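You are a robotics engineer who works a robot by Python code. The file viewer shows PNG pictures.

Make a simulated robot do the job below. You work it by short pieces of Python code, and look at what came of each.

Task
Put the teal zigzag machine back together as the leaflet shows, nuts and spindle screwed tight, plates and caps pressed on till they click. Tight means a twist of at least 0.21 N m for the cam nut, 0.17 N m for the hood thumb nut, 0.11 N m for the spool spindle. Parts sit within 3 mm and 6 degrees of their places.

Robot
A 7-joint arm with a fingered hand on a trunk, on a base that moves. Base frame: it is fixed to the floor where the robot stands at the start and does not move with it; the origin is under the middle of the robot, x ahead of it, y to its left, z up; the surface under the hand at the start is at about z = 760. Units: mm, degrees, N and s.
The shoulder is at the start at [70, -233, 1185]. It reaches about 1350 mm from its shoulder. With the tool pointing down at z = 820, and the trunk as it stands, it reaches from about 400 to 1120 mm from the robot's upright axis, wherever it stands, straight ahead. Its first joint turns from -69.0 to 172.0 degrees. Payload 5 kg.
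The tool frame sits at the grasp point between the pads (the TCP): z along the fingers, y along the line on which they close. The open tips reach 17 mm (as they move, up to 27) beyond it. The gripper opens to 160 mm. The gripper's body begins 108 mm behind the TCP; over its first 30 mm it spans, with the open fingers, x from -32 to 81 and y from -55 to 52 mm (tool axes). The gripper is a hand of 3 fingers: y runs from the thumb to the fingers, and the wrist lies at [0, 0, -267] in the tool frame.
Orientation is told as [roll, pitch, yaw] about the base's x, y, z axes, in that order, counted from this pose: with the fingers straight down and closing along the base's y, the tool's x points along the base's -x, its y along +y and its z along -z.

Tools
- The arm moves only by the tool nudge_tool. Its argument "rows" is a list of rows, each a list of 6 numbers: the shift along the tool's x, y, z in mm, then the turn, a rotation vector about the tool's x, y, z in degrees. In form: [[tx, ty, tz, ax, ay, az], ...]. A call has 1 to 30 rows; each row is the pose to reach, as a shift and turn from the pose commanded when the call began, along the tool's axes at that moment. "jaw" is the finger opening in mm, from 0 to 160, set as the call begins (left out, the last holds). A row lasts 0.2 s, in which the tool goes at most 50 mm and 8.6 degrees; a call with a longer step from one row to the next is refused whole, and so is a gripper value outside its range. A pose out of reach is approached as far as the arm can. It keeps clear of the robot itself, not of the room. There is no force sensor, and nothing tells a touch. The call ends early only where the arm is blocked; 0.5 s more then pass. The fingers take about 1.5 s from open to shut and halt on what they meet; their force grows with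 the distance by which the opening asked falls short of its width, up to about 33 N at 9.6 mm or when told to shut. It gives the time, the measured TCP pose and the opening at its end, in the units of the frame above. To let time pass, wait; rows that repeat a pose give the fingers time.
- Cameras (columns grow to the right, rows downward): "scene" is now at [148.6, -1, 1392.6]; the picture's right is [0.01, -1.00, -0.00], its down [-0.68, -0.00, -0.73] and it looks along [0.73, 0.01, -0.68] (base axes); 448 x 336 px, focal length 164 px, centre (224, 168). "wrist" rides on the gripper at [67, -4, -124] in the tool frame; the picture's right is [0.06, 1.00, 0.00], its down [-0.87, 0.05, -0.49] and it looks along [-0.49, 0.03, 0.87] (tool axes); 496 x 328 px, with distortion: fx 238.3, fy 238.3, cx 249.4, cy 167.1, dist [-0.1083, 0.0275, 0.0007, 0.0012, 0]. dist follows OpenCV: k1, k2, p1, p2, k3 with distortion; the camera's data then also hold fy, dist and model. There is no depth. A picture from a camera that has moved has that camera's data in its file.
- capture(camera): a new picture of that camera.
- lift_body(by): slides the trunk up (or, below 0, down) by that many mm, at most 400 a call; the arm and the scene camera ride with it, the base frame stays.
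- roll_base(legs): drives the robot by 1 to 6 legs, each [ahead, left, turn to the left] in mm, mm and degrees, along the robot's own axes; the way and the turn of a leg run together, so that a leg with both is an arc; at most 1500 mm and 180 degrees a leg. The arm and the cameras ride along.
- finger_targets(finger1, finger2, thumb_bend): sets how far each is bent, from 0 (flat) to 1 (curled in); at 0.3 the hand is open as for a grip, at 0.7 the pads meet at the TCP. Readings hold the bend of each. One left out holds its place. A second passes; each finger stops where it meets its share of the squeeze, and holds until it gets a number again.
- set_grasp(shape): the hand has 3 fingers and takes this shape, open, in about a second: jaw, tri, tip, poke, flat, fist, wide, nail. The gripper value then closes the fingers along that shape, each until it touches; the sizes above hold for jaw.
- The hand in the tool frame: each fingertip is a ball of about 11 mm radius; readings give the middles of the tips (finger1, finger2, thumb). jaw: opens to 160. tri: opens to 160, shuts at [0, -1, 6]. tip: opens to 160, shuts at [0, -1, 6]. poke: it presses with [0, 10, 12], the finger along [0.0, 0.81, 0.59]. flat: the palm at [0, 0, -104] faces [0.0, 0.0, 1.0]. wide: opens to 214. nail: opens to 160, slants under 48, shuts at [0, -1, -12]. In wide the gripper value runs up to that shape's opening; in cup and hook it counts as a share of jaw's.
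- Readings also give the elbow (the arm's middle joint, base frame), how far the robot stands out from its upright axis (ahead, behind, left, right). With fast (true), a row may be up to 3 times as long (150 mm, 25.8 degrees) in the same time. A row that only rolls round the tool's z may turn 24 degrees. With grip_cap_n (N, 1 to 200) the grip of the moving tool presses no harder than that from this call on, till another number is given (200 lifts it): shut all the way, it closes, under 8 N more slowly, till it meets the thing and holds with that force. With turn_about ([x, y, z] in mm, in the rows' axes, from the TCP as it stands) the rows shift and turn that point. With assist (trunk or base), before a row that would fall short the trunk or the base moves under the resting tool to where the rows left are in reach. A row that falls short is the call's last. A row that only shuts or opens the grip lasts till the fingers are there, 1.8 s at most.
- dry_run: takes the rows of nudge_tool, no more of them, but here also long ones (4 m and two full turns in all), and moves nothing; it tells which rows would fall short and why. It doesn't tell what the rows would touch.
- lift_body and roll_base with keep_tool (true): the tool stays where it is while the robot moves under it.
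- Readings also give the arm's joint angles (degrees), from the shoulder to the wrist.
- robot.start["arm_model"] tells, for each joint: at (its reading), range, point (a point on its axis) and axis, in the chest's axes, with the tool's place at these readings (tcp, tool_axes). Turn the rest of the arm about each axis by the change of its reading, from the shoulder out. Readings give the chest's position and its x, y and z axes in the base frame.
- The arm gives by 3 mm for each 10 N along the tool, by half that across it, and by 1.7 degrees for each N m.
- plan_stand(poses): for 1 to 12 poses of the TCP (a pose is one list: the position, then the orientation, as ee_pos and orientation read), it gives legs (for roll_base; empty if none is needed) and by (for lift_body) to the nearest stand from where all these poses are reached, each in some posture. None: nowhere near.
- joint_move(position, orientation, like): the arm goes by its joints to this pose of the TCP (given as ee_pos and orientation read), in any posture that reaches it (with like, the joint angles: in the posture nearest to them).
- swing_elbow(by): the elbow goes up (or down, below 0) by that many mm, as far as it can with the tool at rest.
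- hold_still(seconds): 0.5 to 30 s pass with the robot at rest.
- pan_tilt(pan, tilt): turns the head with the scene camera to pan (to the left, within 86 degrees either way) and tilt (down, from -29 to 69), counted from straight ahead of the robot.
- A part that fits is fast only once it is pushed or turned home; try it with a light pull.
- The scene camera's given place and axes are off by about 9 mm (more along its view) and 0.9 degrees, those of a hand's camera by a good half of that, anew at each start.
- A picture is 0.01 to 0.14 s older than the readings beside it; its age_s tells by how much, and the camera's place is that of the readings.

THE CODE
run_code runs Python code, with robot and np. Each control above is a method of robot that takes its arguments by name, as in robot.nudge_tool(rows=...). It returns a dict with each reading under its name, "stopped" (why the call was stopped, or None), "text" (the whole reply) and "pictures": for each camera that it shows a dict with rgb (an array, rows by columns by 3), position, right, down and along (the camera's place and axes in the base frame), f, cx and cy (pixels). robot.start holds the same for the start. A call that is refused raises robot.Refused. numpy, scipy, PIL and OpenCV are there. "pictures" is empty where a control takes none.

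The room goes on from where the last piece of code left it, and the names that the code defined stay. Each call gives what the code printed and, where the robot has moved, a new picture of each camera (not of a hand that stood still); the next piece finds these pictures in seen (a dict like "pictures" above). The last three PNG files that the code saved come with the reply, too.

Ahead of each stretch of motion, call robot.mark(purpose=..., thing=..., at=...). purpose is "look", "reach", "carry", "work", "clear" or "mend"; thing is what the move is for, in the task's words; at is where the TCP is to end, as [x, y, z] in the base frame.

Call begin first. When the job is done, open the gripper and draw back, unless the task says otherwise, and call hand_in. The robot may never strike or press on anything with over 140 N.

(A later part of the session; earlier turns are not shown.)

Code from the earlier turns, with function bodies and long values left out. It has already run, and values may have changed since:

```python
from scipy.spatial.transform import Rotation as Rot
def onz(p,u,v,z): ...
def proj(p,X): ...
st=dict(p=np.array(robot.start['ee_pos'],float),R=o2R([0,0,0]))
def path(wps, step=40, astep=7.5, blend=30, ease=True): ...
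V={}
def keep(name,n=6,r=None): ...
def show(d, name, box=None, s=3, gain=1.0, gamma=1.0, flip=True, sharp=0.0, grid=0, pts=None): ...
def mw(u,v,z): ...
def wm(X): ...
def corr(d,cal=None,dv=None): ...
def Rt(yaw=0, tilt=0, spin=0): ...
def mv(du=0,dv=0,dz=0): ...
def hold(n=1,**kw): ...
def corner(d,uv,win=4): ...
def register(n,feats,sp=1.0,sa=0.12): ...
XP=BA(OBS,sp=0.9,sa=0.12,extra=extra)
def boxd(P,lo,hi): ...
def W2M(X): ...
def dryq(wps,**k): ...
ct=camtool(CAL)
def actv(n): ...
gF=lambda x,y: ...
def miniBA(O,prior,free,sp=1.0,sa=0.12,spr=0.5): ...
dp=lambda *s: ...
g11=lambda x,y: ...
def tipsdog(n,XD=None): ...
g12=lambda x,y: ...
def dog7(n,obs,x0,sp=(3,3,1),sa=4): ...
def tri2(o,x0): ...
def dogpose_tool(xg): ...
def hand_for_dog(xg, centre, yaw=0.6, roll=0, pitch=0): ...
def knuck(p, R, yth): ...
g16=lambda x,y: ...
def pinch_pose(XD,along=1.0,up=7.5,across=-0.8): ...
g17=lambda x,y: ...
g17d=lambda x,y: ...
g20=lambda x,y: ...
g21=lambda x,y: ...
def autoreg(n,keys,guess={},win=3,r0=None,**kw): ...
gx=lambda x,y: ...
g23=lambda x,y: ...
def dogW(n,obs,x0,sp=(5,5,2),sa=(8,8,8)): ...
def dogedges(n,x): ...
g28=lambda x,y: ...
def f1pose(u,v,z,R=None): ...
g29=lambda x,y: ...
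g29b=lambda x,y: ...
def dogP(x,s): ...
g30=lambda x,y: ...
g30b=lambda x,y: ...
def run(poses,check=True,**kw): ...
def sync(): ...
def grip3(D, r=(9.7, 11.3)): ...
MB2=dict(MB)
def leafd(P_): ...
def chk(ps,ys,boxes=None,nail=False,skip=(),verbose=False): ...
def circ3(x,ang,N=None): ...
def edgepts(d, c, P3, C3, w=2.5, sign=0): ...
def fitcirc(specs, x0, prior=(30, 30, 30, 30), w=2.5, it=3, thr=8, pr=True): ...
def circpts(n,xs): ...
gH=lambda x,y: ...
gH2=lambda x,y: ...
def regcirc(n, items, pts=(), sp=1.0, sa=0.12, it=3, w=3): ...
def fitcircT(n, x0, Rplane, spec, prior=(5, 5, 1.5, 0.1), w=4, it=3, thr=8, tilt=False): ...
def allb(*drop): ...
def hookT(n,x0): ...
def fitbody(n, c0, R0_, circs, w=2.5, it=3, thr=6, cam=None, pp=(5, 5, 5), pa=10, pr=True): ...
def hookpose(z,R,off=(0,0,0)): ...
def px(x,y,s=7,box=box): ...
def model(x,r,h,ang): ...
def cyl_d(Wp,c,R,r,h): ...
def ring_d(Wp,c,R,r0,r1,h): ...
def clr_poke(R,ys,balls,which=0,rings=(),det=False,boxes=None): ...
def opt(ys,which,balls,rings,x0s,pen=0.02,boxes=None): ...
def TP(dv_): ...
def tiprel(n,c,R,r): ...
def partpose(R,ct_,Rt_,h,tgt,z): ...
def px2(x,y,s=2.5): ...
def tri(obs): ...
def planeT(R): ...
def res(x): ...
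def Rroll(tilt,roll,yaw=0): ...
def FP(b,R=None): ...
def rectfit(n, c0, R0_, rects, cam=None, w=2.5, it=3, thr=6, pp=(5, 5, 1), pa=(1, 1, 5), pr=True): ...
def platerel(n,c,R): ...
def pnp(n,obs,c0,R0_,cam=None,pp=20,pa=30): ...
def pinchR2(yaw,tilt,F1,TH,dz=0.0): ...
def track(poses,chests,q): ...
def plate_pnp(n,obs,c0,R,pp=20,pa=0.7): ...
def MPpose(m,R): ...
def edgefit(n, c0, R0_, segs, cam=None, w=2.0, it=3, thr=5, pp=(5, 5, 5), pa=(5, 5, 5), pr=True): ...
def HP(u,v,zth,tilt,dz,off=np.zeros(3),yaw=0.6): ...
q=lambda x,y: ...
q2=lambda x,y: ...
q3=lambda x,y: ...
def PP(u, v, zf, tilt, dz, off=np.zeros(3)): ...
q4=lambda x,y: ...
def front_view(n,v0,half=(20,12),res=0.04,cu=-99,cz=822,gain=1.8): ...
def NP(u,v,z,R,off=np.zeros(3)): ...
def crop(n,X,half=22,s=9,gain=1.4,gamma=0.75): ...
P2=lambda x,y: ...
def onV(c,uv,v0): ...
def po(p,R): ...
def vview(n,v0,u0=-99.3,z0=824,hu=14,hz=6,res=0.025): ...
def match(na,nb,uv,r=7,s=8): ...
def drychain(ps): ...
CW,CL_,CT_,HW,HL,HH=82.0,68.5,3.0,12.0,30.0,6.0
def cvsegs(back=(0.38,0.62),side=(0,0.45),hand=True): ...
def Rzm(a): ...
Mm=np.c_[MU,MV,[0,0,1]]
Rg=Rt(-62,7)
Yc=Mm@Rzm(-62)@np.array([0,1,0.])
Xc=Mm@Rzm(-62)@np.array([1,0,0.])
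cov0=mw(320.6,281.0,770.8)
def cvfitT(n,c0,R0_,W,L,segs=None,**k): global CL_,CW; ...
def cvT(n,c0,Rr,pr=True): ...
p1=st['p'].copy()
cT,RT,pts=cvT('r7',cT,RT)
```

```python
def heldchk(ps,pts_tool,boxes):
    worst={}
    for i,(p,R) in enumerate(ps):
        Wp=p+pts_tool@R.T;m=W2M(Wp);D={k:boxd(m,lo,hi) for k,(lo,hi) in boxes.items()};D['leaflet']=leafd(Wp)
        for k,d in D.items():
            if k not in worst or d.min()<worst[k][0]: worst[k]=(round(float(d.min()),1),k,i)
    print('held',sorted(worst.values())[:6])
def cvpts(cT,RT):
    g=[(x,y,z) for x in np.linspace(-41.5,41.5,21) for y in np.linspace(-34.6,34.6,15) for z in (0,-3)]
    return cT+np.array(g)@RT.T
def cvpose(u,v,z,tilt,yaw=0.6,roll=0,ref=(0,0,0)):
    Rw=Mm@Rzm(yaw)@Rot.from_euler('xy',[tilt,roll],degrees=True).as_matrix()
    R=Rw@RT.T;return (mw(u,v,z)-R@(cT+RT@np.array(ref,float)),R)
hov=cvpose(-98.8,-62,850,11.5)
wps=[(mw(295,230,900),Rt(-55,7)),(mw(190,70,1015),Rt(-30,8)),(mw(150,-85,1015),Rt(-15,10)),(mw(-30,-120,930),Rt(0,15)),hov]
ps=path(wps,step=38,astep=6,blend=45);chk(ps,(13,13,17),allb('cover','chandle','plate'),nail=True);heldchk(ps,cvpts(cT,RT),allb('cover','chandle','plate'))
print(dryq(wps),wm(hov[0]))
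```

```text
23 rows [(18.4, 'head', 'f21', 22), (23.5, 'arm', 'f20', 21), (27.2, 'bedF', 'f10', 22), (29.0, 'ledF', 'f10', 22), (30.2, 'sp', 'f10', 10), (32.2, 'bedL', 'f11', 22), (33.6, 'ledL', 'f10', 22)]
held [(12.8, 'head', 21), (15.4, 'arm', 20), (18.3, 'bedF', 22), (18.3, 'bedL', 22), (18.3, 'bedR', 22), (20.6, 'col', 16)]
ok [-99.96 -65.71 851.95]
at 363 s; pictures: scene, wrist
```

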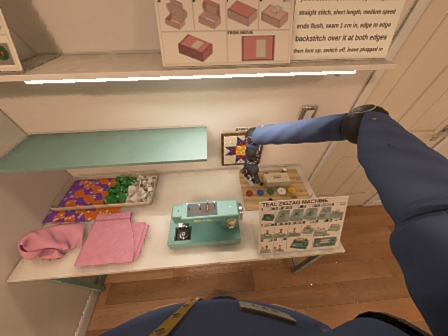

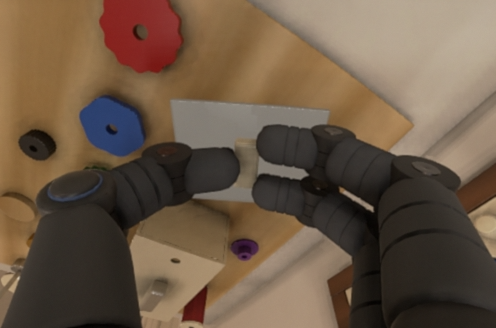

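```python
hov=cvpose(-98.8,-58,843,11.5)
wps=[(mw(295,230,900),Rt(-55,7)),(mw(190,70,1015),Rt(-30,8)),(mw(150,-100,1015),Rt(-15,10)),(mw(-30,-128,925),Rt(0,15)),(mw(-92,-98,862),Rt(0,18)),hov]
ps=path(wps,step=38,astep=6,blend=45);chk(ps,(13,13,17),allb('cover','chandle','plate'),nail=True);heldchk(ps,cvpts(cT,RT),allb('cover','chandle','plate'))
run(ps)
keep('r8');print(st['r']['fingertips'])
show(V['r8'],'a.png',None,2.5,gain=1.2,gamma=0.85)
cT8,RT8,pts=cvT('r8',cT,RT)
show(V['r8'],'b.png',(150,50,350,220),6,gain=1.5,gamma=0.85,sharp=0.6,pts=pts)
```

```text
24 rows [(16.7, 'head', 'f21', 23), (21.2, 'arm', 'th2', 23), (21.4, 'bedF', 'f10', 23), (22.5, 'ledF', 'f10', 23), (25.2, 'bedL', 'f11', 23), (26.8, 'ledL', 'f10', 23), (27.3, 'hookin', 'f10', 23)]
held [(11.3, 'bedF', 23), (11.3, 'bedL', 23), (11.3, 'bedR', 23), (13.7, 'ledF', 23), (13.7, 'ledL', 23), (13.7, 'ledR', 23)]
t=367.9 pos=[427.6, 390.2, 846.5] ori=[-1.2, -18.0, 15.8] w=5.1 stop=None err [-0.35  0.25  1.55] [-0.26  0.39  0.06]
[[14.7, 12.3, -11.9], [-15.1, 12.7, -12.4], [-0.1, -17.3, -12.4]]
r8 d [ 0.27 -0.79  0.26  2.3   1.61 -1.09] n [66, 4, 0, 22] res [0.02, -0.0, None, -0.03]
r8 tcp in cover [-1.49 -2.38  2.44] rel [-2.36 -2.48  1.76]
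at 368 s; pictures: scene, wrist, a.png, b.png
```

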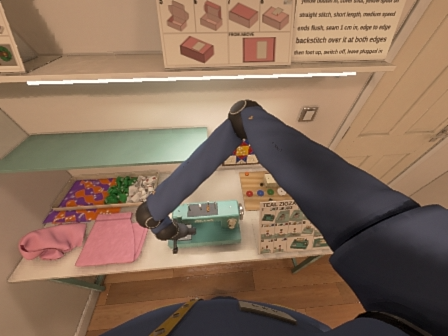

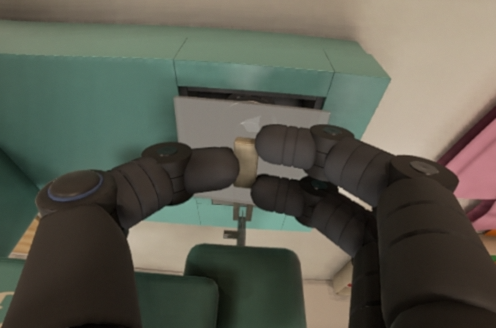

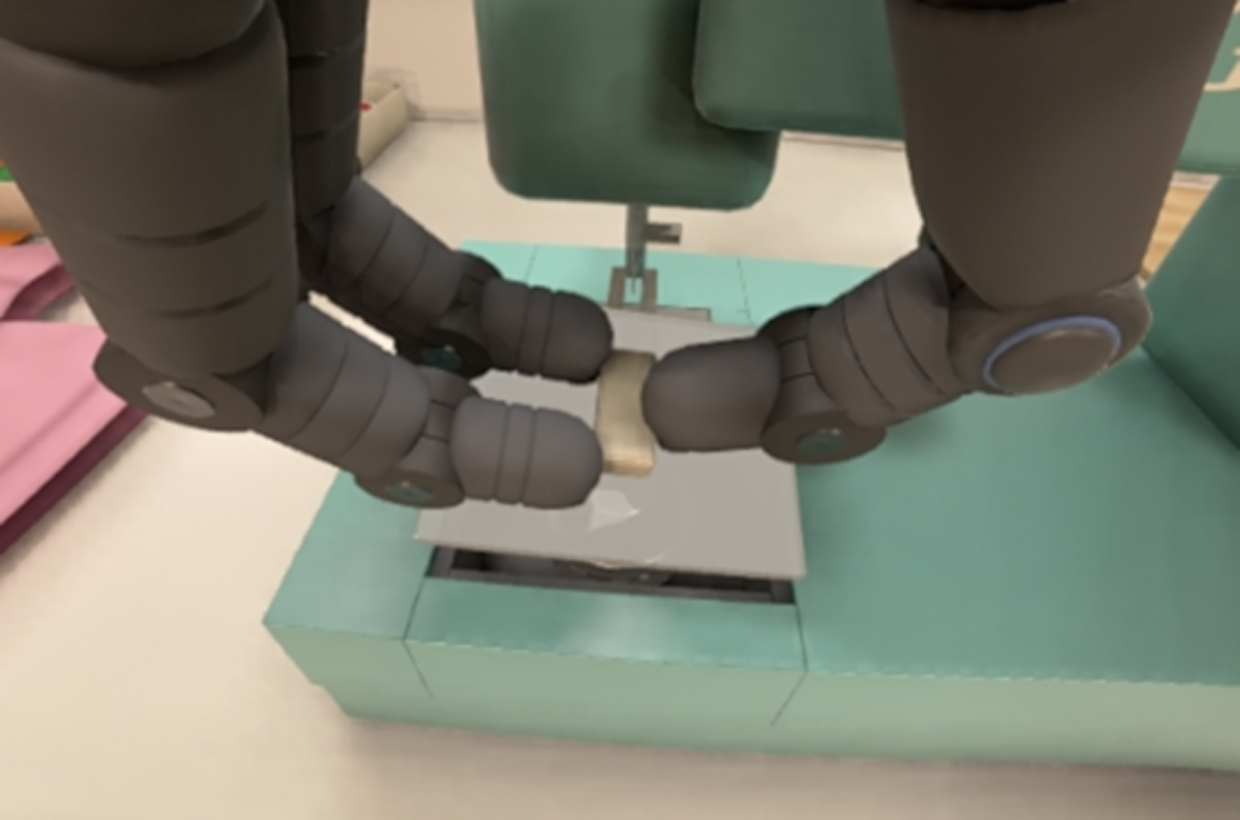

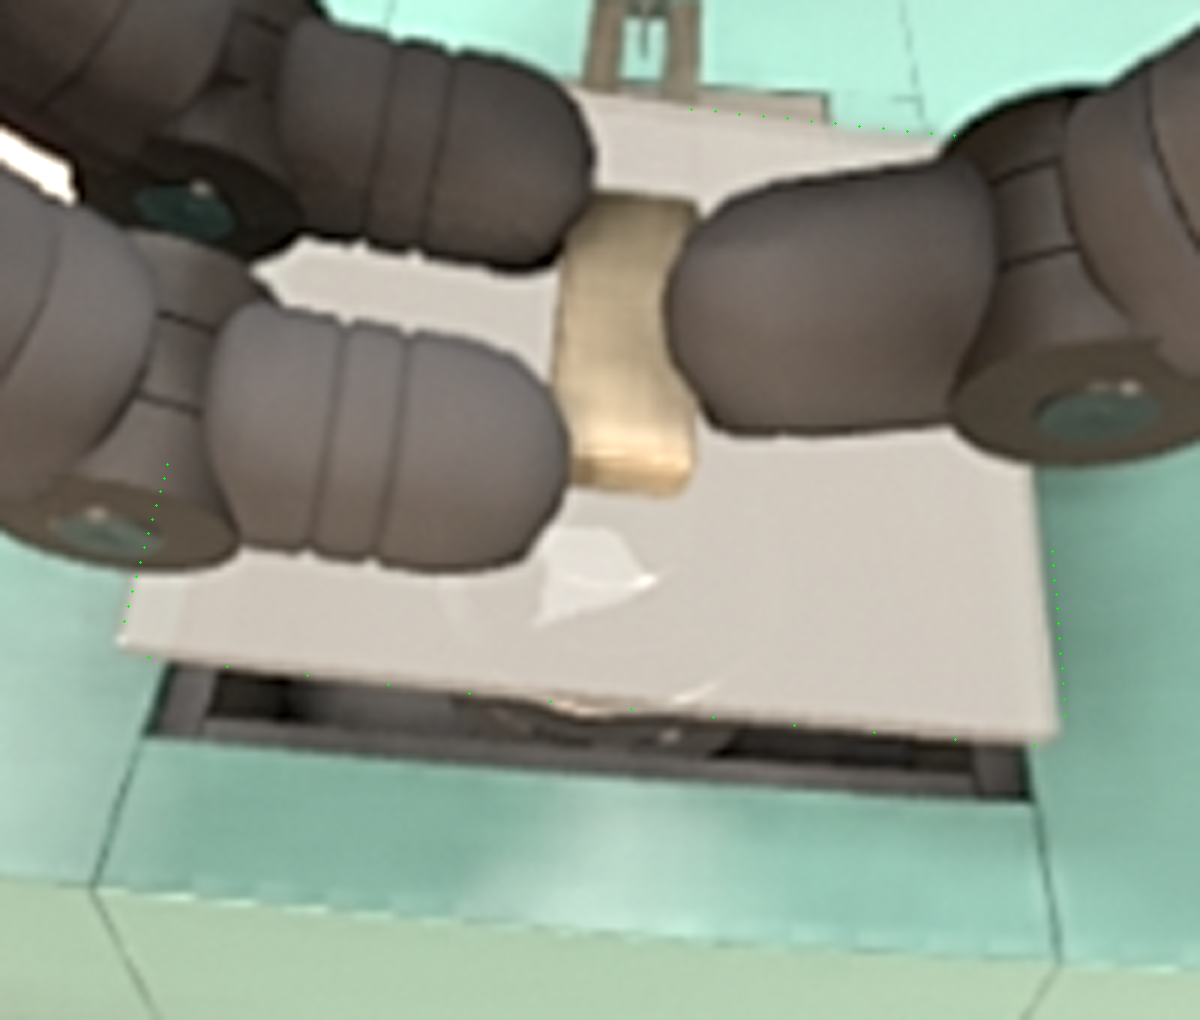

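```python
B6=(150,50,350,220);P6=lambda x,y:px(x,y,6,B6)
def cvT2(n,c0,Rr,pr=True,back=(0.54,0.92),side=(0.14,0.27)):
    w,l=CW/2,CL_/2
    S=[((-w+3,-l,0),(w-3,-l,0)),((-w,-l+1.5,0),(-w,-l+side[0]*CL_,0)),((w,-l+1.5,0),(w,-l+side[1]*CL_,0))]
    if back: S.append(((-w+back[0]*CW,l,0),(-w+back[1]*CW,l,0)))
    c_,R_=c0,Rr
    for w_ in (4,2):
        c_,R_,pts=edgefit(n,c_,R_,S,cam=ct,w=w_,pp=(2,2,2),pa=(4,4,4),pr=pr and w_==2,thr=4)
    print(n,'tcp in cover',(-R_.T@c_).round(2),'rel',Rot.from_matrix(R_.T@Rg.T@Mm@Rzm(-62)).as_rotvec(degrees=True));return c_,R_,pts
cT8,RT8,pts=cvT2('r8',cT8,RT8)
show(V['r8'],'b.png',B6,6,gain=1.2,gamma=0.85,sharp=0.6,pts=pts)
d=V['r8']
register('r8',[(XP['wFL'],P6(147,735)),(XP['wFR'],P6(1031,801)),(XP['seamL'],P6(95,886)),(XP['seamR'],P6(1060,962)),(XP['bedFL'],P2(264,622)),(XP['nBR'],P6(827,95))],sp=2,sa=0.3)
def cvW(n,c_,R_):
    p,R=actv(n);C=p+R@c_;Rw=R@R_
    print('centre',wm(C).round(1),'tilt,roll,yaw',Rot.from_matrix(Mm.T@Rw).as_euler('xyz',degrees=True).round(1),'corners(top)',[wm(C+Rw@np.array([a_*CW/2,b_*CL_/2,0])).round(1).tolist() for a_,b_ in((-1,-1),(1,-1),(-1,1),(1,1))],'tcp-cmd',(wm(p)-wm(V[n]['cmd'][0])).round(1))
cvW('r8',cT8,RT8)
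```

```text
r8 d [ 0.03 -0.01  0.04 -0.01  0.27  0.08] n [67, 5, 14, 21] res [0.02, 0.0, 0.03, -0.07]
r8 tcp in cover [-1.49 -2.66  2.84] rel [-3.51 -5.89  0.56]
r8 dv [ 0.15 -0.22  1.4   0.04  0.31 -0.24] res [-1.2 -0.7 -0.7 -0.5  0.7  0.8  0.2  0.7  0.2  0.  -0.  -0.1]
centre [-98.8 -58.3 844.4] tilt,roll,yaw [14.2  4.7  1.6] corners(top) [[-139.9, -93.0, 839.3], [-57.3, -90.7, 832.5], [-140.4, -25.8, 856.3], [-57.7, -23.5, 849.4]] tcp-cmd [-0.1  0.1  1.7]
at 368 s; pictures: b.png
```

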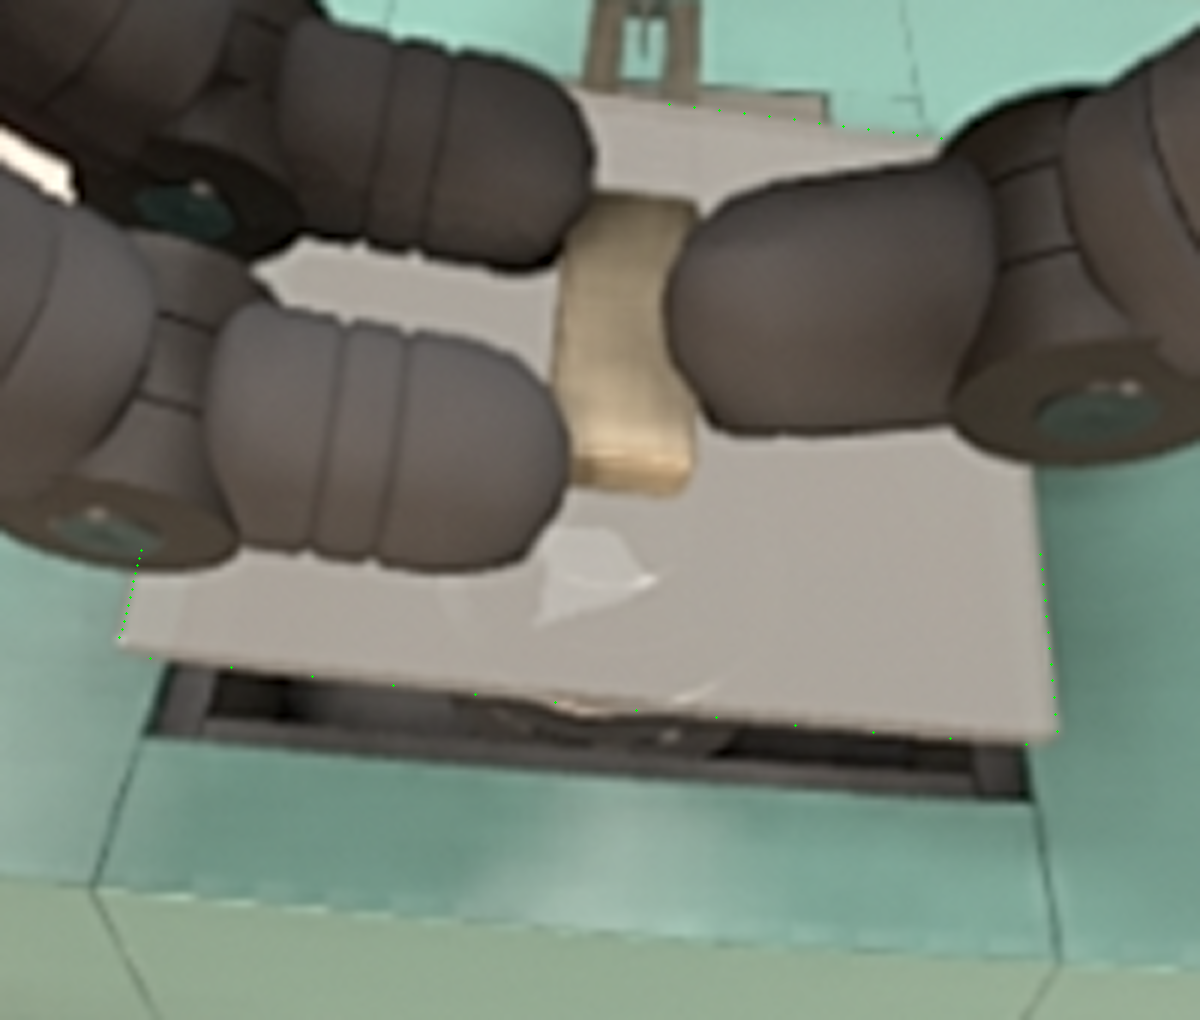

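```python
cT,RT=cT8,RT8
E=mv(0.1,-0.1,-1.2)
def cp(*a_,**k): p,R=cvpose(*a_,**k);return (p+E,R)
ps=[cp(-98.7,-56,839.5,13.7,roll=3.5,yaw=1.0),cp(-98.7,-54,835,13.5,roll=2.0),cp(-98.7,-53,831.5,14,roll=2.0),cp(-98.7,-52.5,829.5,15,roll=2.0),cp(-98.7,-52.5,828.6,15.5,roll=2.0)]
chk(ps,(13,13,17),MB2,nail=True)
print([Rot.from_matrix(Mm.T@R@Rt(0,0).T@Mm).as_euler('xyz',degrees=True).round(1) for p,R in ps])
run(ps)
keep('r9');print(st['r']['fingertips'])
cT9,RT9,pts=cvT2('r9',cT,RT@Rot.from_euler('xy',[-3,-1.5],degrees=True).as_matrix())
show(V['r9'],'b.png',B6,6,gain=1.2,gamma=0.85,sharp=0.6,pts=pts)
```

```text
5 rows [(7.6, 'bedL', 'f11', 4), (9.6, 'ledF', 'f10', 4), (9.9, 'ledL', 'f11', 4), (11.3, 'bedF', 'f10', 4), (16.3, 'bedR', 'th0', 4), (16.6, 'head', 'f21', 0), (16.8, 'ledR', 'th0', 4)]
[array([17.2, -2.4,  0.3]), array([17. , -3.9, -0. ]), array([17.5, -3.9, -0.1]), array([18.5, -3.9, -0.2]), array([19. , -3.8, -0.3])]
t=369.3 pos=[433.7, 392.6, 830.2] ori=[-4.3, -18.8, 15.3] w=5.2 stop=None err [0.16 1.2  0.72] [-0.25  0.09 -0.14]
[[14.7, 12.3, -11.9], [-15.1, 12.7, -12.4], [-0.1, -17.3, -12.4]]
r9 d [-0.03  0.01 -0.07 -0.05 -0.53 -0.22] n [75, 6, 14, 19] res [-0.01, -0.0, -0.0, 0.0]
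r9 tcp in cover [-1.49 -2.    2.68] rel [ 1.33 -3.14  0.72]
at 369 s; pictures: scene, wrist, b.png
```

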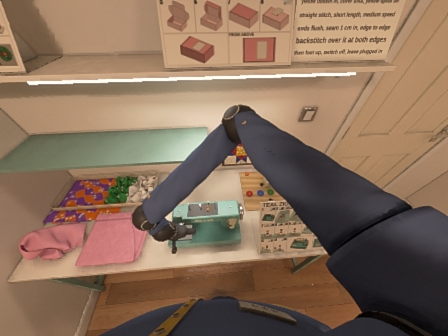

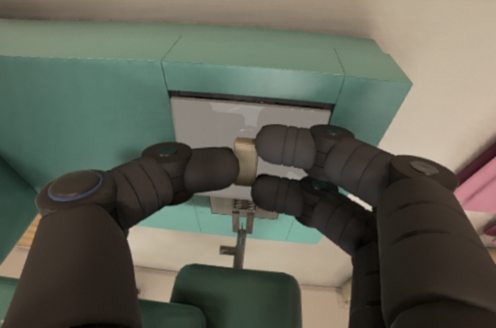

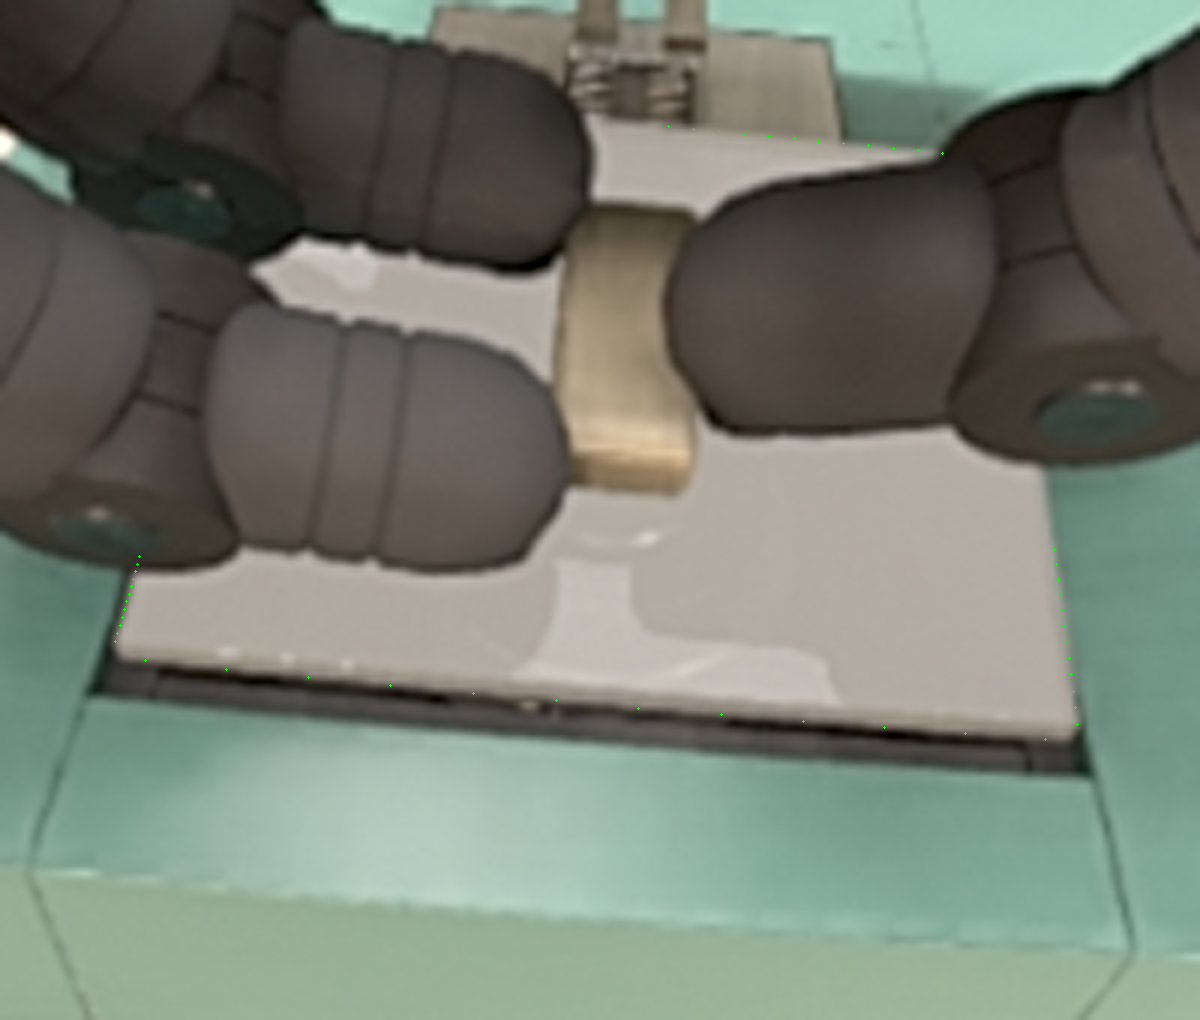

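```python
def cvT2(n,c0,Rr,pr=True,back=(0.54,0.92),side=(0.14,0.27),zf=-3):
    w,l=CW/2,CL_/2
    S=[((-w+3,-l,zf),(w-3,-l,zf)),((-w,-l+1.5,0),(-w,-l+side[0]*CL_,0)),((w,-l+1.5,0),(w,-l+side[1]*CL_,0))]
    if back: S.append(((-w+back[0]*CW,l,0),(-w+back[1]*CW,l,0)))
    c_,R_=c0,Rr
    for w_ in (3,2):
        c_,R_,pts=edgefit(n,c_,R_,S,cam=ct,w=w_,pp=(2,2,2),pa=(4,4,4),pr=pr and w_==2,thr=4)
    print(n,'tcp in cover',(-R_.T@c_).round(2),'rel',Rot.from_matrix(R_.T@Rg.T@Mm@Rzm(-62)).as_rotvec(degrees=True));return c_,R_,pts
register('r9',[(XP['wFL'],P6(86,694)),(XP['wFR'],P6(1092,777)),(XP['seamL'],P6(30,866)),(XP['seamR'],P6(1133,950)),(XP['nBL'],P6(436,7)),(XP['nBR'],P6(829,39))],sp=2,sa=0.3)
cvW('r9',cT9,RT9)
cT9,RT9,pts=cvT2('r9',cT9,RT9);cvW('r9',cT9,RT9)
c=corr(V['r9'])
for xy in [(580,38),(617,40),(667,48),(705,50)]: print(wm(onz(c,*P6(*xy),838.5)))
show(V['r9'],'a.png',(205,175,285,235),14,gain=1.3,gamma=0.85,sharp=0.6)
```

```text
r9 dv [ 0.56 -1.5   0.76  0.09  0.1  -0.2 ] res [-1.3 -1.  -0.5 -0.2  2.1  0.8  0.1  0.2 -0.1  0.4  0.4 -0.3]
centre [-98.7 -52.8 828.1] tilt,roll,yaw [10.4 -0.8 -0.6] corners(top) [[-140.5, -86.4, 821.2], [-57.5, -87.3, 822.4], [-139.9, -18.2, 833.7], [-56.9, -19.1, 834.9]] tcp-cmd [-0.3  0.8  0.8]
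r9 d [0.01 0.   0.   0.03 0.11 0.05] n [73, 5, 14, 21] res [-0.01, -0.01, -0.0, 0.02]
r9 tcp in cover [-1.53 -3.3   3.15] rel [ 2.41 -3.34  0.61]
centre [-98.7 -51.4 827.8] tilt,roll,yaw [ 9.3 -0.7 -0.5] corners(top) [[-140.4, -85.2, 821.7], [-57.4, -86.0, 822.6], [-139.9, -16.9, 832.9], [-56.9, -17.6, 833.9]] tcp-cmd [-0.3  0.8  0.8]
[-106.11   -8.22  838.5 ]
[-101.76   -7.85  838.5 ]
[-95.85  -8.53 838.5 ]
[-91.36  -8.12 838.5 ]
at 369 s; pictures: a.png
```

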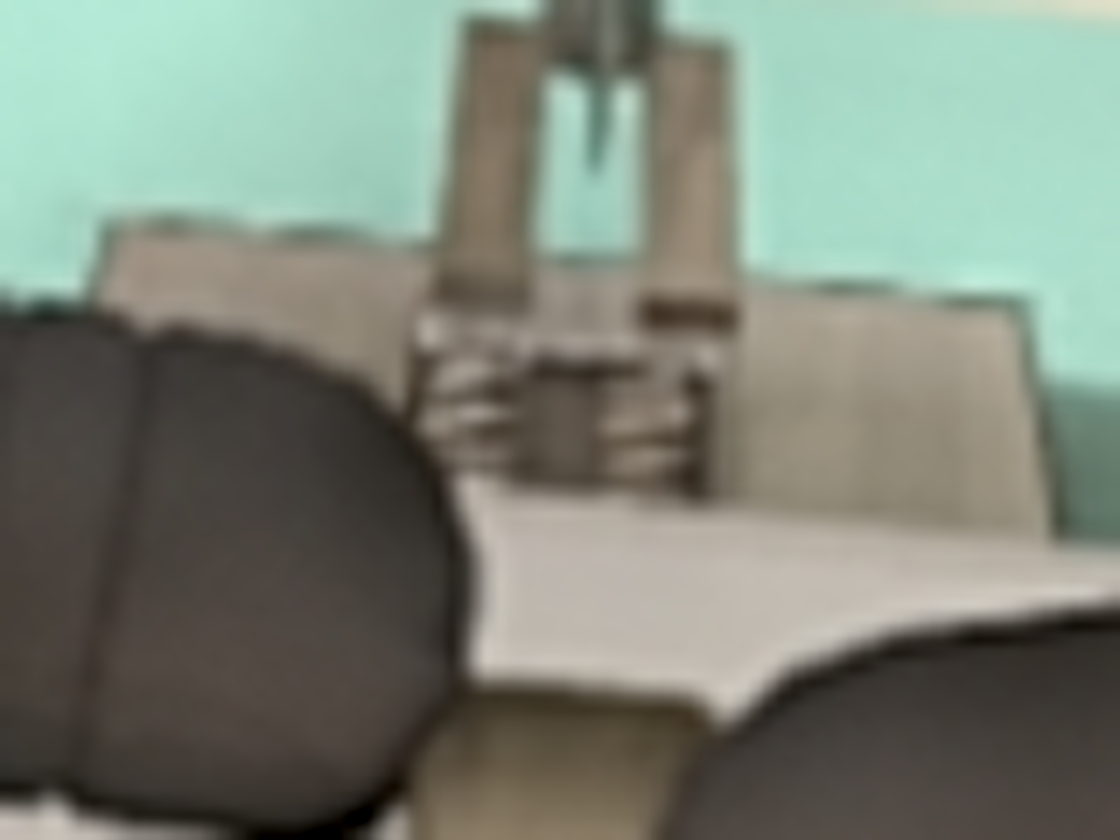

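```python
def Rtr(tilt,roll=0,yaw=0.3): return Mm@Rot.from_euler('xyz',[tilt,roll,yaw],degrees=True).as_matrix()@Mm.T@Rt(0,0)
print(Rot.from_matrix(Mm.T@st['R']@Rt(0,0).T@Mm).as_euler('xyz',degrees=True),wm(st['p']))
p1=st['p'].copy()
ps=[(p1+mv(-0.1,3.5,0.1),Rtr(19.4,-3.5,-0.1)),(p1+mv(-0.2,8,0.2),Rtr(20,-3.2,0.1)),(p1+mv(-0.2,12.5,0.3),Rtr(20.5,-3,0.3)),(p1+mv(-0.2,15,0.3),Rtr(20.8,-3,0.3))]
chk(ps,(13,13,17),MB2,nail=True)
for p,R in ps[-1:]:
    print([wm(p+R@np.array(q)).round(1).tolist() for q in [(-33,-55,-106),(-33,0,-106),(-33,52,-106),(-35,0,-104)]])
print(dryq(ps))
```

```text
[19.   -3.85 -0.25] [-99.98 -55.94 829.48]
4 rows [(7.8, 'bedL', 'f11', 3), (8.6, 'arm', 'palm', 3), (10.1, 'ledL', 'f11', 0), (11.9, 'ledF', 'f10', 0), (13.2, 'head', 'f21', 3), (14.1, 'bedF', 'f10', 0), (14.4, 'foot', 'f20', 3)]
[[-51.0, -47.5, 943.3], [-105.9, -47.8, 940.4], [-157.9, -48.0, 937.7], [-105.9, -45.2, 939.3]]
ok
at 369 s; pictures: scene, wrist
```

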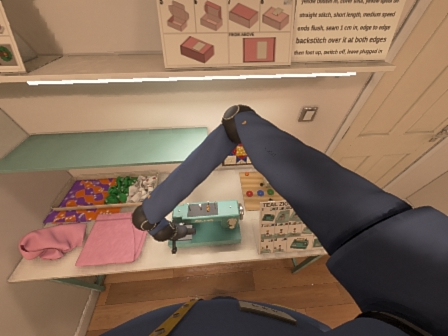

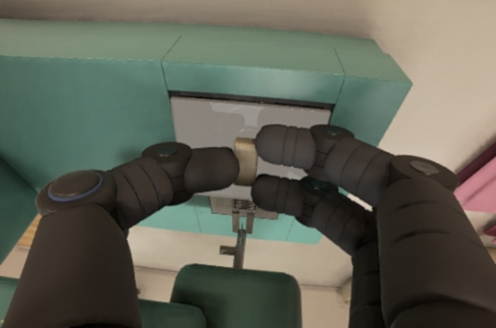

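```python
robot.mark(purpose='mend',thing='feed dog',at=list(p1+mv(0,16,0)))
ps=[(p1+mv(-0.1,3.5,0.1),Rtr(19.3,-3.5,-0.1)),(p1+mv(-0.2,8.5,0.2),Rtr(19.7,-3.2,0.1)),(p1+mv(-0.2,13,0.3),Rtr(20.1,-3,0.3)),(p1+mv(-0.2,16,0.3),Rtr(20.4,-3,0.3))]
run(ps)
keep('r10');print(st['r']['fingertips'])
cT10,RT10,pts=cvT2('r10',cT9,RT9)
show(V['r10'],'b.png',B6,6,gain=1.2,gamma=0.85,sharp=0.6,pts=pts)
show(V['r10'],'a.png',(205,175,285,235),14,gain=1.3,gamma=0.85,sharp=0.6)
cvW('r10',cT10,RT10)
```

```text
t=370.7 pos=[450.0, 397.5, 830.4] ori=[-3.3, -20.6, 15.6] w=5.4 stop=None err [1.   1.96 0.62] [-0.03 -0.25 -0.15]
[[14.7, 12.3, -11.9], [-15.1, 12.7, -12.4], [-0.1, -17.3, -12.4]]
r10 d [-0.01  0.01 -0.01  0.02 -0.04 -0.02] n [73, 5, 14, 19] res [-0.0, 0.0, -0.01, 0.01]
r10 tcp in cover [-1.55 -3.24  3.41] rel [ 4.05 -2.76  0.36]
centre [-100.3  -34.6  827.4] tilt,roll,yaw [ 9.4 -0.4  0.3] corners(top) [[-141.6, -69.0, 821.4], [-58.6, -68.5, 822.0], [-142.1, -0.6, 832.7], [-59.1, -0.2, 833.3]] tcp-cmd [-1.7  1.6  0.4]
at 371 s; pictures: scene, wrist, b.png, a.png
```

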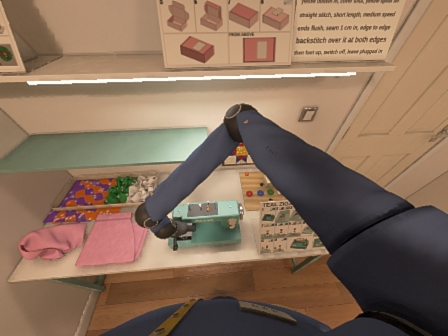

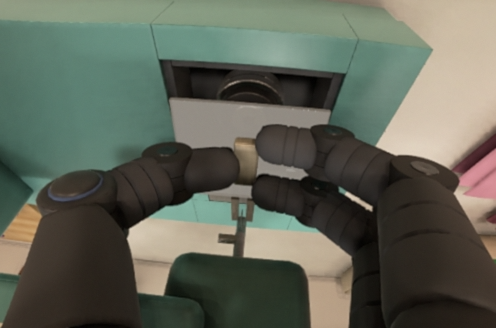

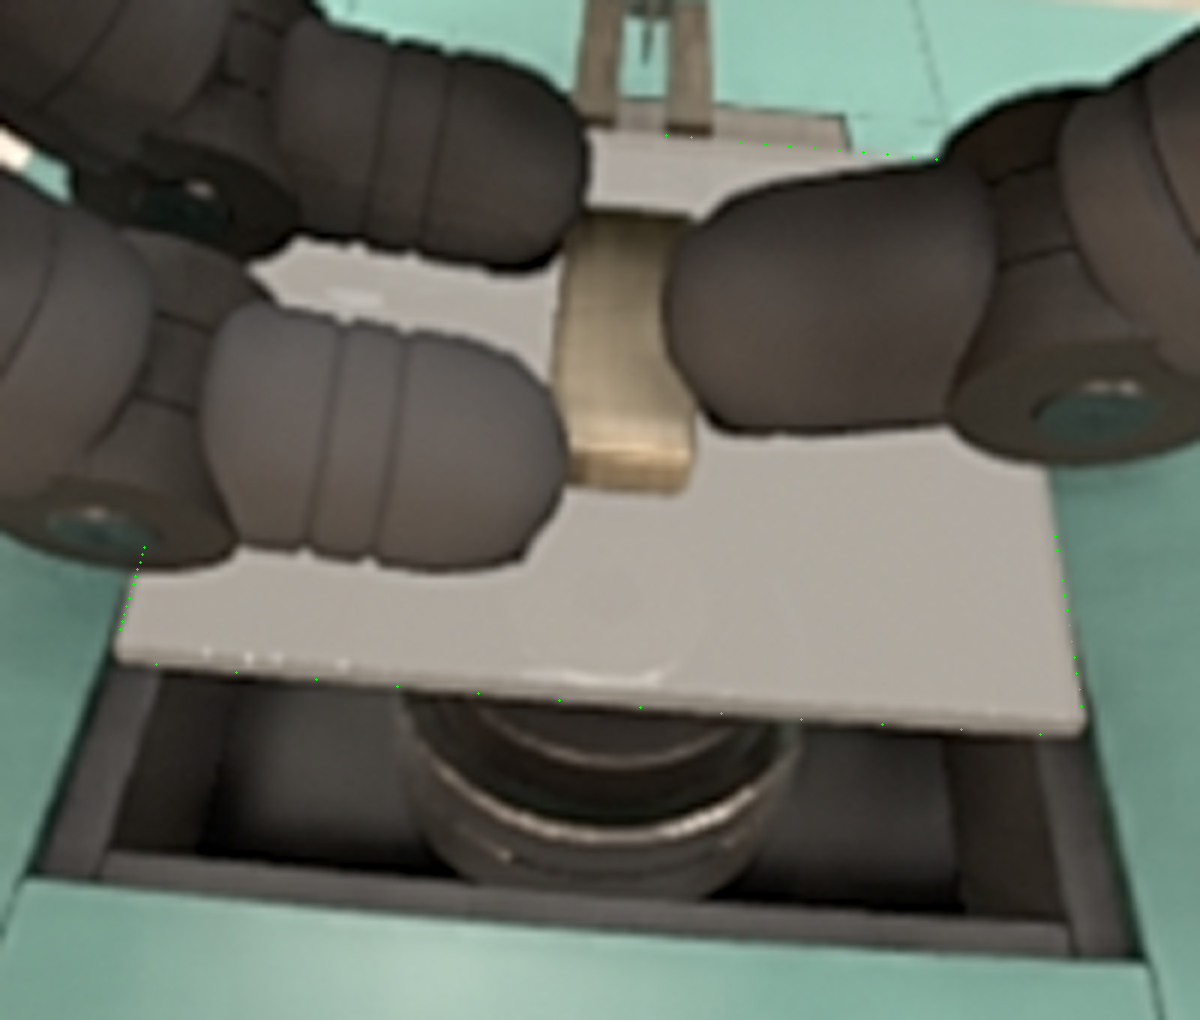

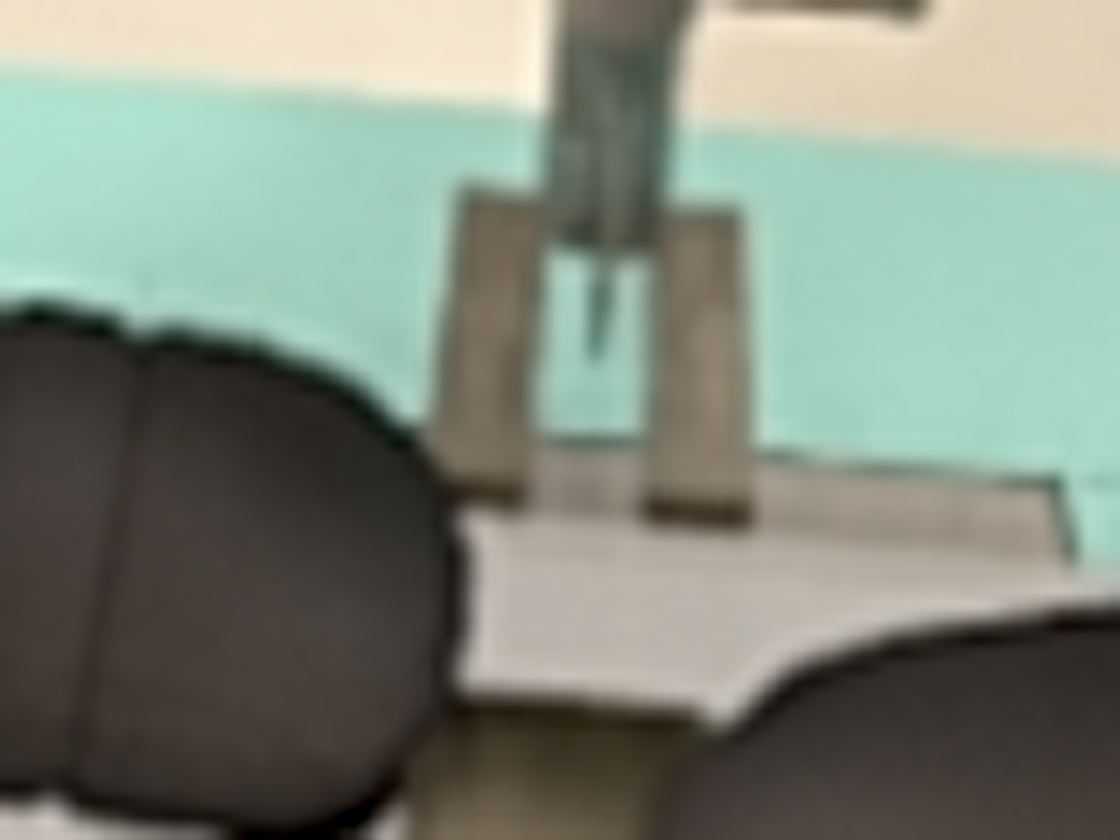

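```python
register('r10',[(XP['wFL'],P6(22,874)),(XP['wFR'],P6(1144,962)),(XP['nBR'],P6(845,116))],sp=2,sa=0.2);cvW('r10',cT10,RT10)
hold(2,jaw=21)
keep('r11');print(st['r']['fingertips'])
cT11,RT11,pts=cvT2('r11',cT10+[0,0,2],RT10@Rot.from_euler('x',-3.5,degrees=True).as_matrix())
V['r11']['dv']=V['r10']['dv'].copy();cvW('r11',cT11,RT11)
show(V['r11'],'b.png',B6,6,gain=1.2,gamma=0.85,sharp=0.6,pts=pts)
```

```text
r10 dv [-0.12 -1.6  -0.3   0.01 -0.06  0.04] res [-0.1  0.1 -0.  -0.2  0.3  0.2]
centre [-98.9 -35.  827.2] tilt,roll,yaw [ 9.5 -0.4  0.3] corners(top) [[-140.2, -69.4, 821.2], [-57.2, -68.9, 821.7], [-140.6, -1.1, 832.6], [-57.6, -0.6, 833.1]] tcp-cmd [-0.3  1.2  0.2]
t=372.9 pos=[450.1, 396.1, 830.7] ori=[-3.3, -20.6, 15.6] w=21.0 stop=None err [1.1  0.56 0.92] [-0.03 -0.25 -0.15]
[[14.5, 21.0, -12.0], [-14.7, 21.3, -12.0], [-0.6, -22.1, -14.6]]
r11 d [ 0.    0.01 -0.02 -0.01 -0.17 -0.1 ] n [74, 6, 13, 17] res [0.0, -0.0, 0.0, -0.06]
r11 tcp in cover [-0.3  -3.57  4.88] rel [ 8.59 -1.42  0.78]
centre [-98.7 -36.8 824.3] tilt,roll,yaw [ 5.  -1.7 -0.4] corners(top) [[-140.3, -71.0, 820.1], [-57.3, -71.6, 822.5], [-140.0, -2.0, 826.1], [-57.0, -2.6, 828.5]] tcp-cmd [ 1.1 -0.8 -0.9]
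at 373 s; pictures: scene, wrist, b.png
```

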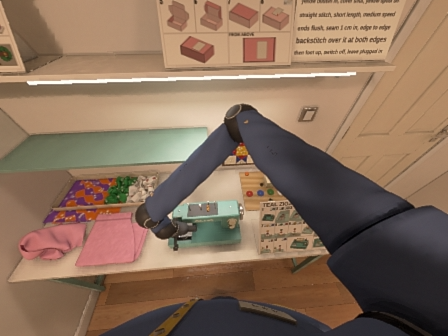

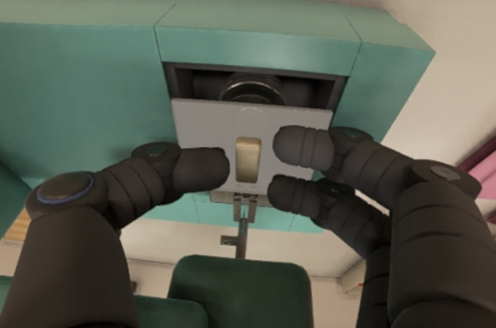

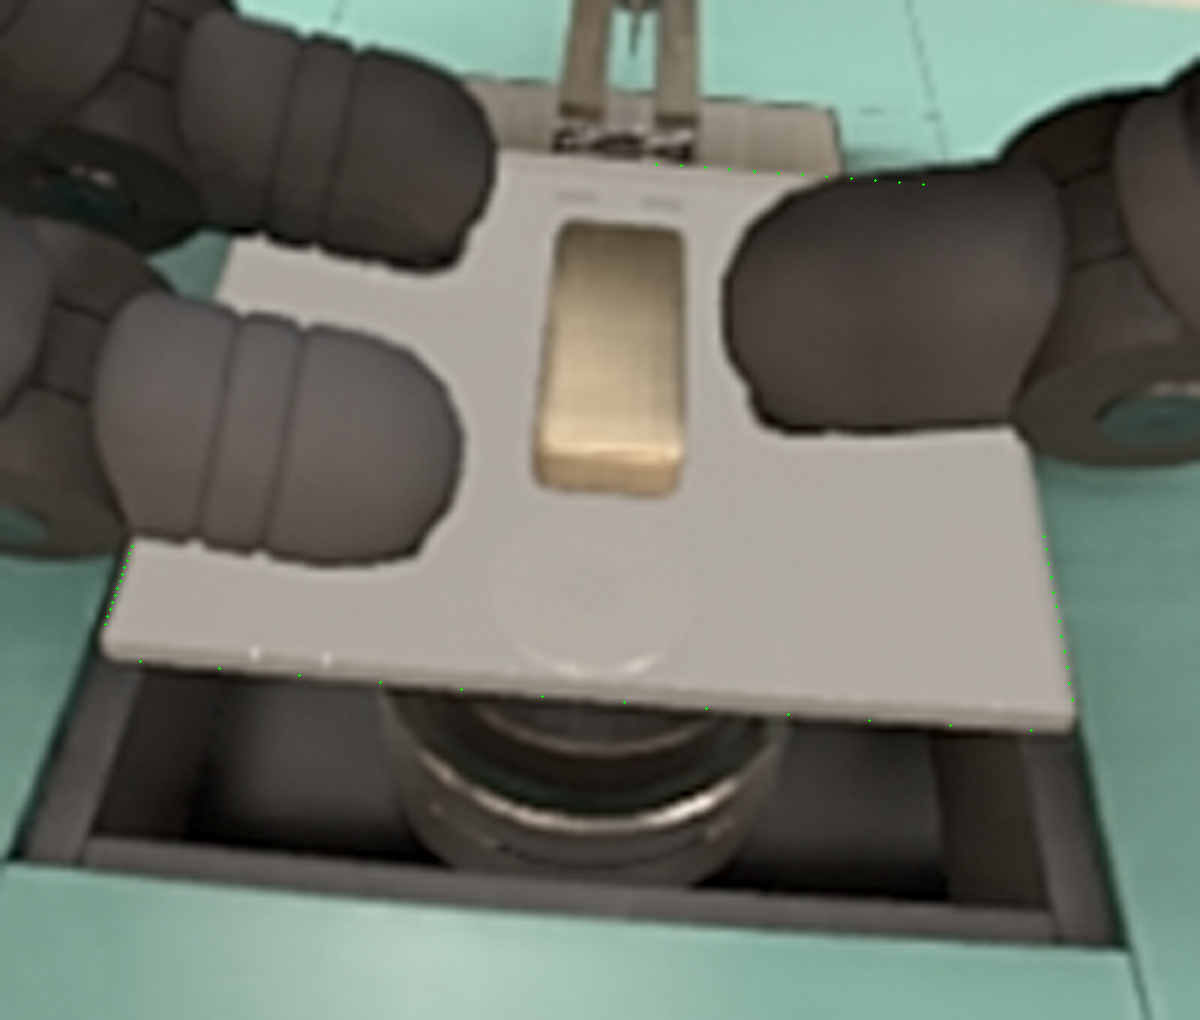

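```python
Tc=np.array([8,-12.5,0.5]);Rp=Rtr(23,5)
def TP(u,v,z,R=Rp): return (mw(u,v,z)+mv(0.3,-0.5,-0.5)-R@Tc,R)
p1=st['p'].copy()
ps=[(p1+mv(0,0,4),Rtr(21,-1)),(p1+mv(-3,1,8.5),Rtr(22,2)),TP(-95.5,-44.5,835),TP(-98.8,-44.5,833),TP(-98.8,-44.5,830.5)]
print([wm(p+R@Tc).round(1).tolist() for p,R in ps])
chk(ps+[TP(-98.8,-42,826)],(21,21,22),MB2,nail=True)
print([wm(p+R@np.array(q)).round(1).tolist() for p,R in [TP(-98.8,-42,828)] for q in [(-33,-55,-106),(-35,0,-104)]])
```

```text
[[-87.6, -47.2, 830.7], [-90.8, -46.1, 834.4], [-95.2, -45.0, 834.5], [-98.5, -45.0, 832.5], [-98.5, -45.0, 830.0]]
6 rows [(6.9, 'arm', 'th2', 1), (7.9, 'bedL', 'f10', 5), (7.9, 'head', 'f20', 2), (8.3, 'ledL', 'f10', 5), (10.0, 'bedR', 'th1', 5), (11.9, 'ledR', 'th1', 5), (17.3, 'bedNR', 'th0', 5)]
[[-46.2, -46.1, 937.4], [-101.1, -43.8, 941.2]]
at 373 s; pictures: none, as the robot has not moved
```

```python
Rp=Rtr(24,5)
def TP(u,v,z,R=None): R=Rp if R is None else R;return (mw(u,v,z)+mv(0.3,-0.5,-0.5)-R@Tc,R)
ps=[(p1+mv(0,0,4),Rtr(21,-1)),(p1+mv(-3,1,8.5),Rtr(22.5,2)),TP(-95.5,-44.5,835),TP(-98.8,-44.5,833),TP(-98.8,-44.5,830),TP(-98.8,-44.5,827.5)]
run(ps)
keep('r12');print(st['r']['fingertips'])
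show(V['r12'],'b.png',(130,40,350,220),5.5,gain=1.2,gamma=0.85,sharp=0.6)
```

```text
t=374.6 pos=[448.4, 405.8, 832.1] ori=[5.1, -24.0, 12.4] w=21.5 stop=None err [ 0.08 -0.39  0.31] [-0.31 -0.17 -0.13]
[[14.5, 21.0, -12.0], [-14.7, 21.3, -12.0], [0.0, -21.1, -14.4]]
at 375 s; pictures: scene, wrist, b.png
```

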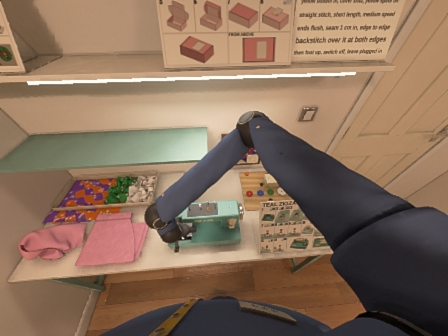

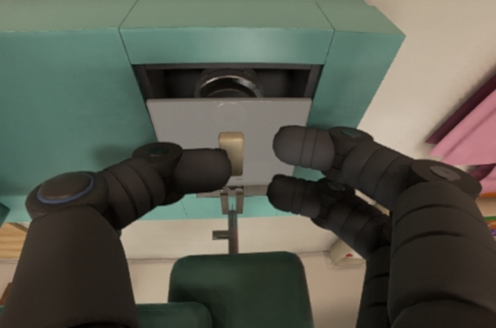

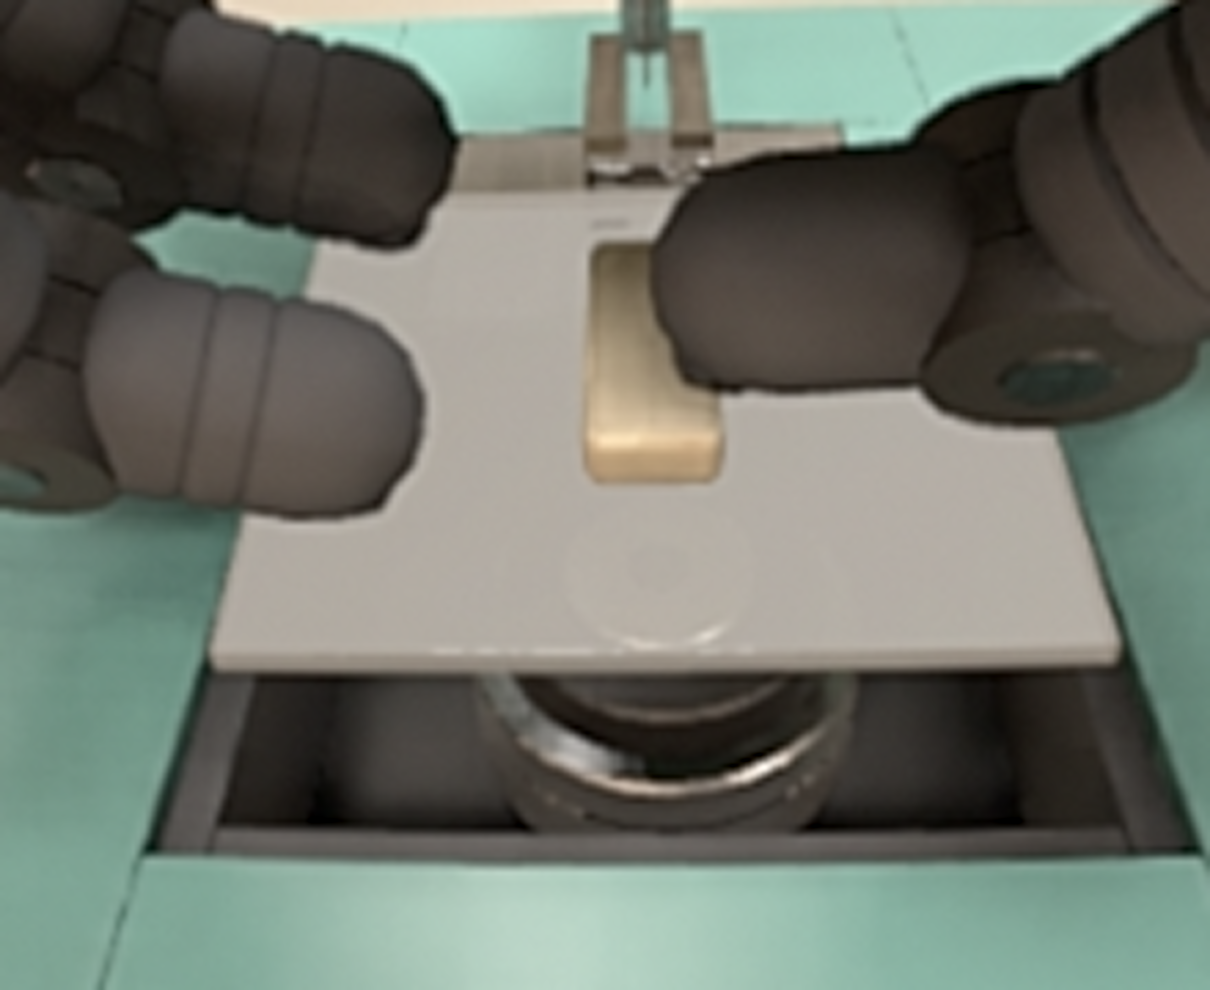

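```python
def cvfitW(n,u,v,z,tilt,back=(0.28,0.43),side=(0.15,0.3),wf=None):
    d=V[n];d['dv']=np.zeros(6);F=[]
    for k in wf or ('wFL','wFR','seamL','seamR'):
        uv=proj(corr(d),XP[k])[0];F.append((XP[k],corner(d,corner(d,uv,5),3)))
    register(n,F,sp=2,sa=0.2)
    p,R=actv(n);c0=R.T@(mw(u,v,z)-p);Rr=R.T@Mm@Rot.from_euler('x',tilt,degrees=True).as_matrix()
    c_,R_,pts=cvT2(n,c0,Rr,back=back,side=side,pr=False);cvW(n,c_,R_);return pts
pts=cvfitW('r12',-98.8,-36.5,824.8,5)
run([TP(-100,-44.5,826),TP(-100,-44.5,824.3)])
keep('r13');print(st['r']['fingertips'])
pts=cvfitW('r13',-98.8,-36.5,824.8,5)
show(V['r13'],'b.png',(130,40,350,220),5.5,gain=1.2,gamma=0.85,sharp=0.6,pts=pts)
```

```text
r12 dv [-0.45 -0.49  0.43  0.01  0.03 -0.41] res [-3.1 -0.6 -0.   0.3  0.7  2.8  0.  -0.6]
r12 tcp in cover [-9.87 -1.41  7.67] rel [11.96  4.76 -1.17]
centre [-99.5 -36.1 825.9] tilt,roll,yaw [ 5.  -0.3 -0.1] corners(top) [[-141.0, -70.5, 822.6], [-58.0, -70.6, 823.1], [-141.0, -1.5, 828.7], [-58.0, -1.6, 829.1]] tcp-cmd [ 1.3 -0.2  1.6]
t=375.5 pos=[448.5, 406.1, 832.0] ori=[5.1, -23.7, 12.4] w=21.8 stop=None err [ 0.47 -1.25  3.41] [-0.37  0.13 -0.13]
[[14.5, 21.0, -12.0], [-14.7, 21.3, -12.0], [0.0, -21.1, -14.4]]
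r13 dv [-0.65 -0.28 -0.19  0.02  0.05 -0.37] res [-2.4 -0.5  0.   0.1  0.7  2.5 -0.  -0.3]
r13 tcp in cover [-10.11  -1.37   7.62] rel [11.92  4.11 -1.41]
centre [-99.6 -35.8 825.5] tilt,roll,yaw [4.9 0.3 0.4] corners(top) [[-140.9, -70.6, 822.8], [-57.9, -70.0, 822.3], [-141.4, -1.5, 828.7], [-58.4, -1.0, 828.3]] tcp-cmd [2.2 0.1 4.4]
at 375 s; pictures: scene, wrist, b.png
```

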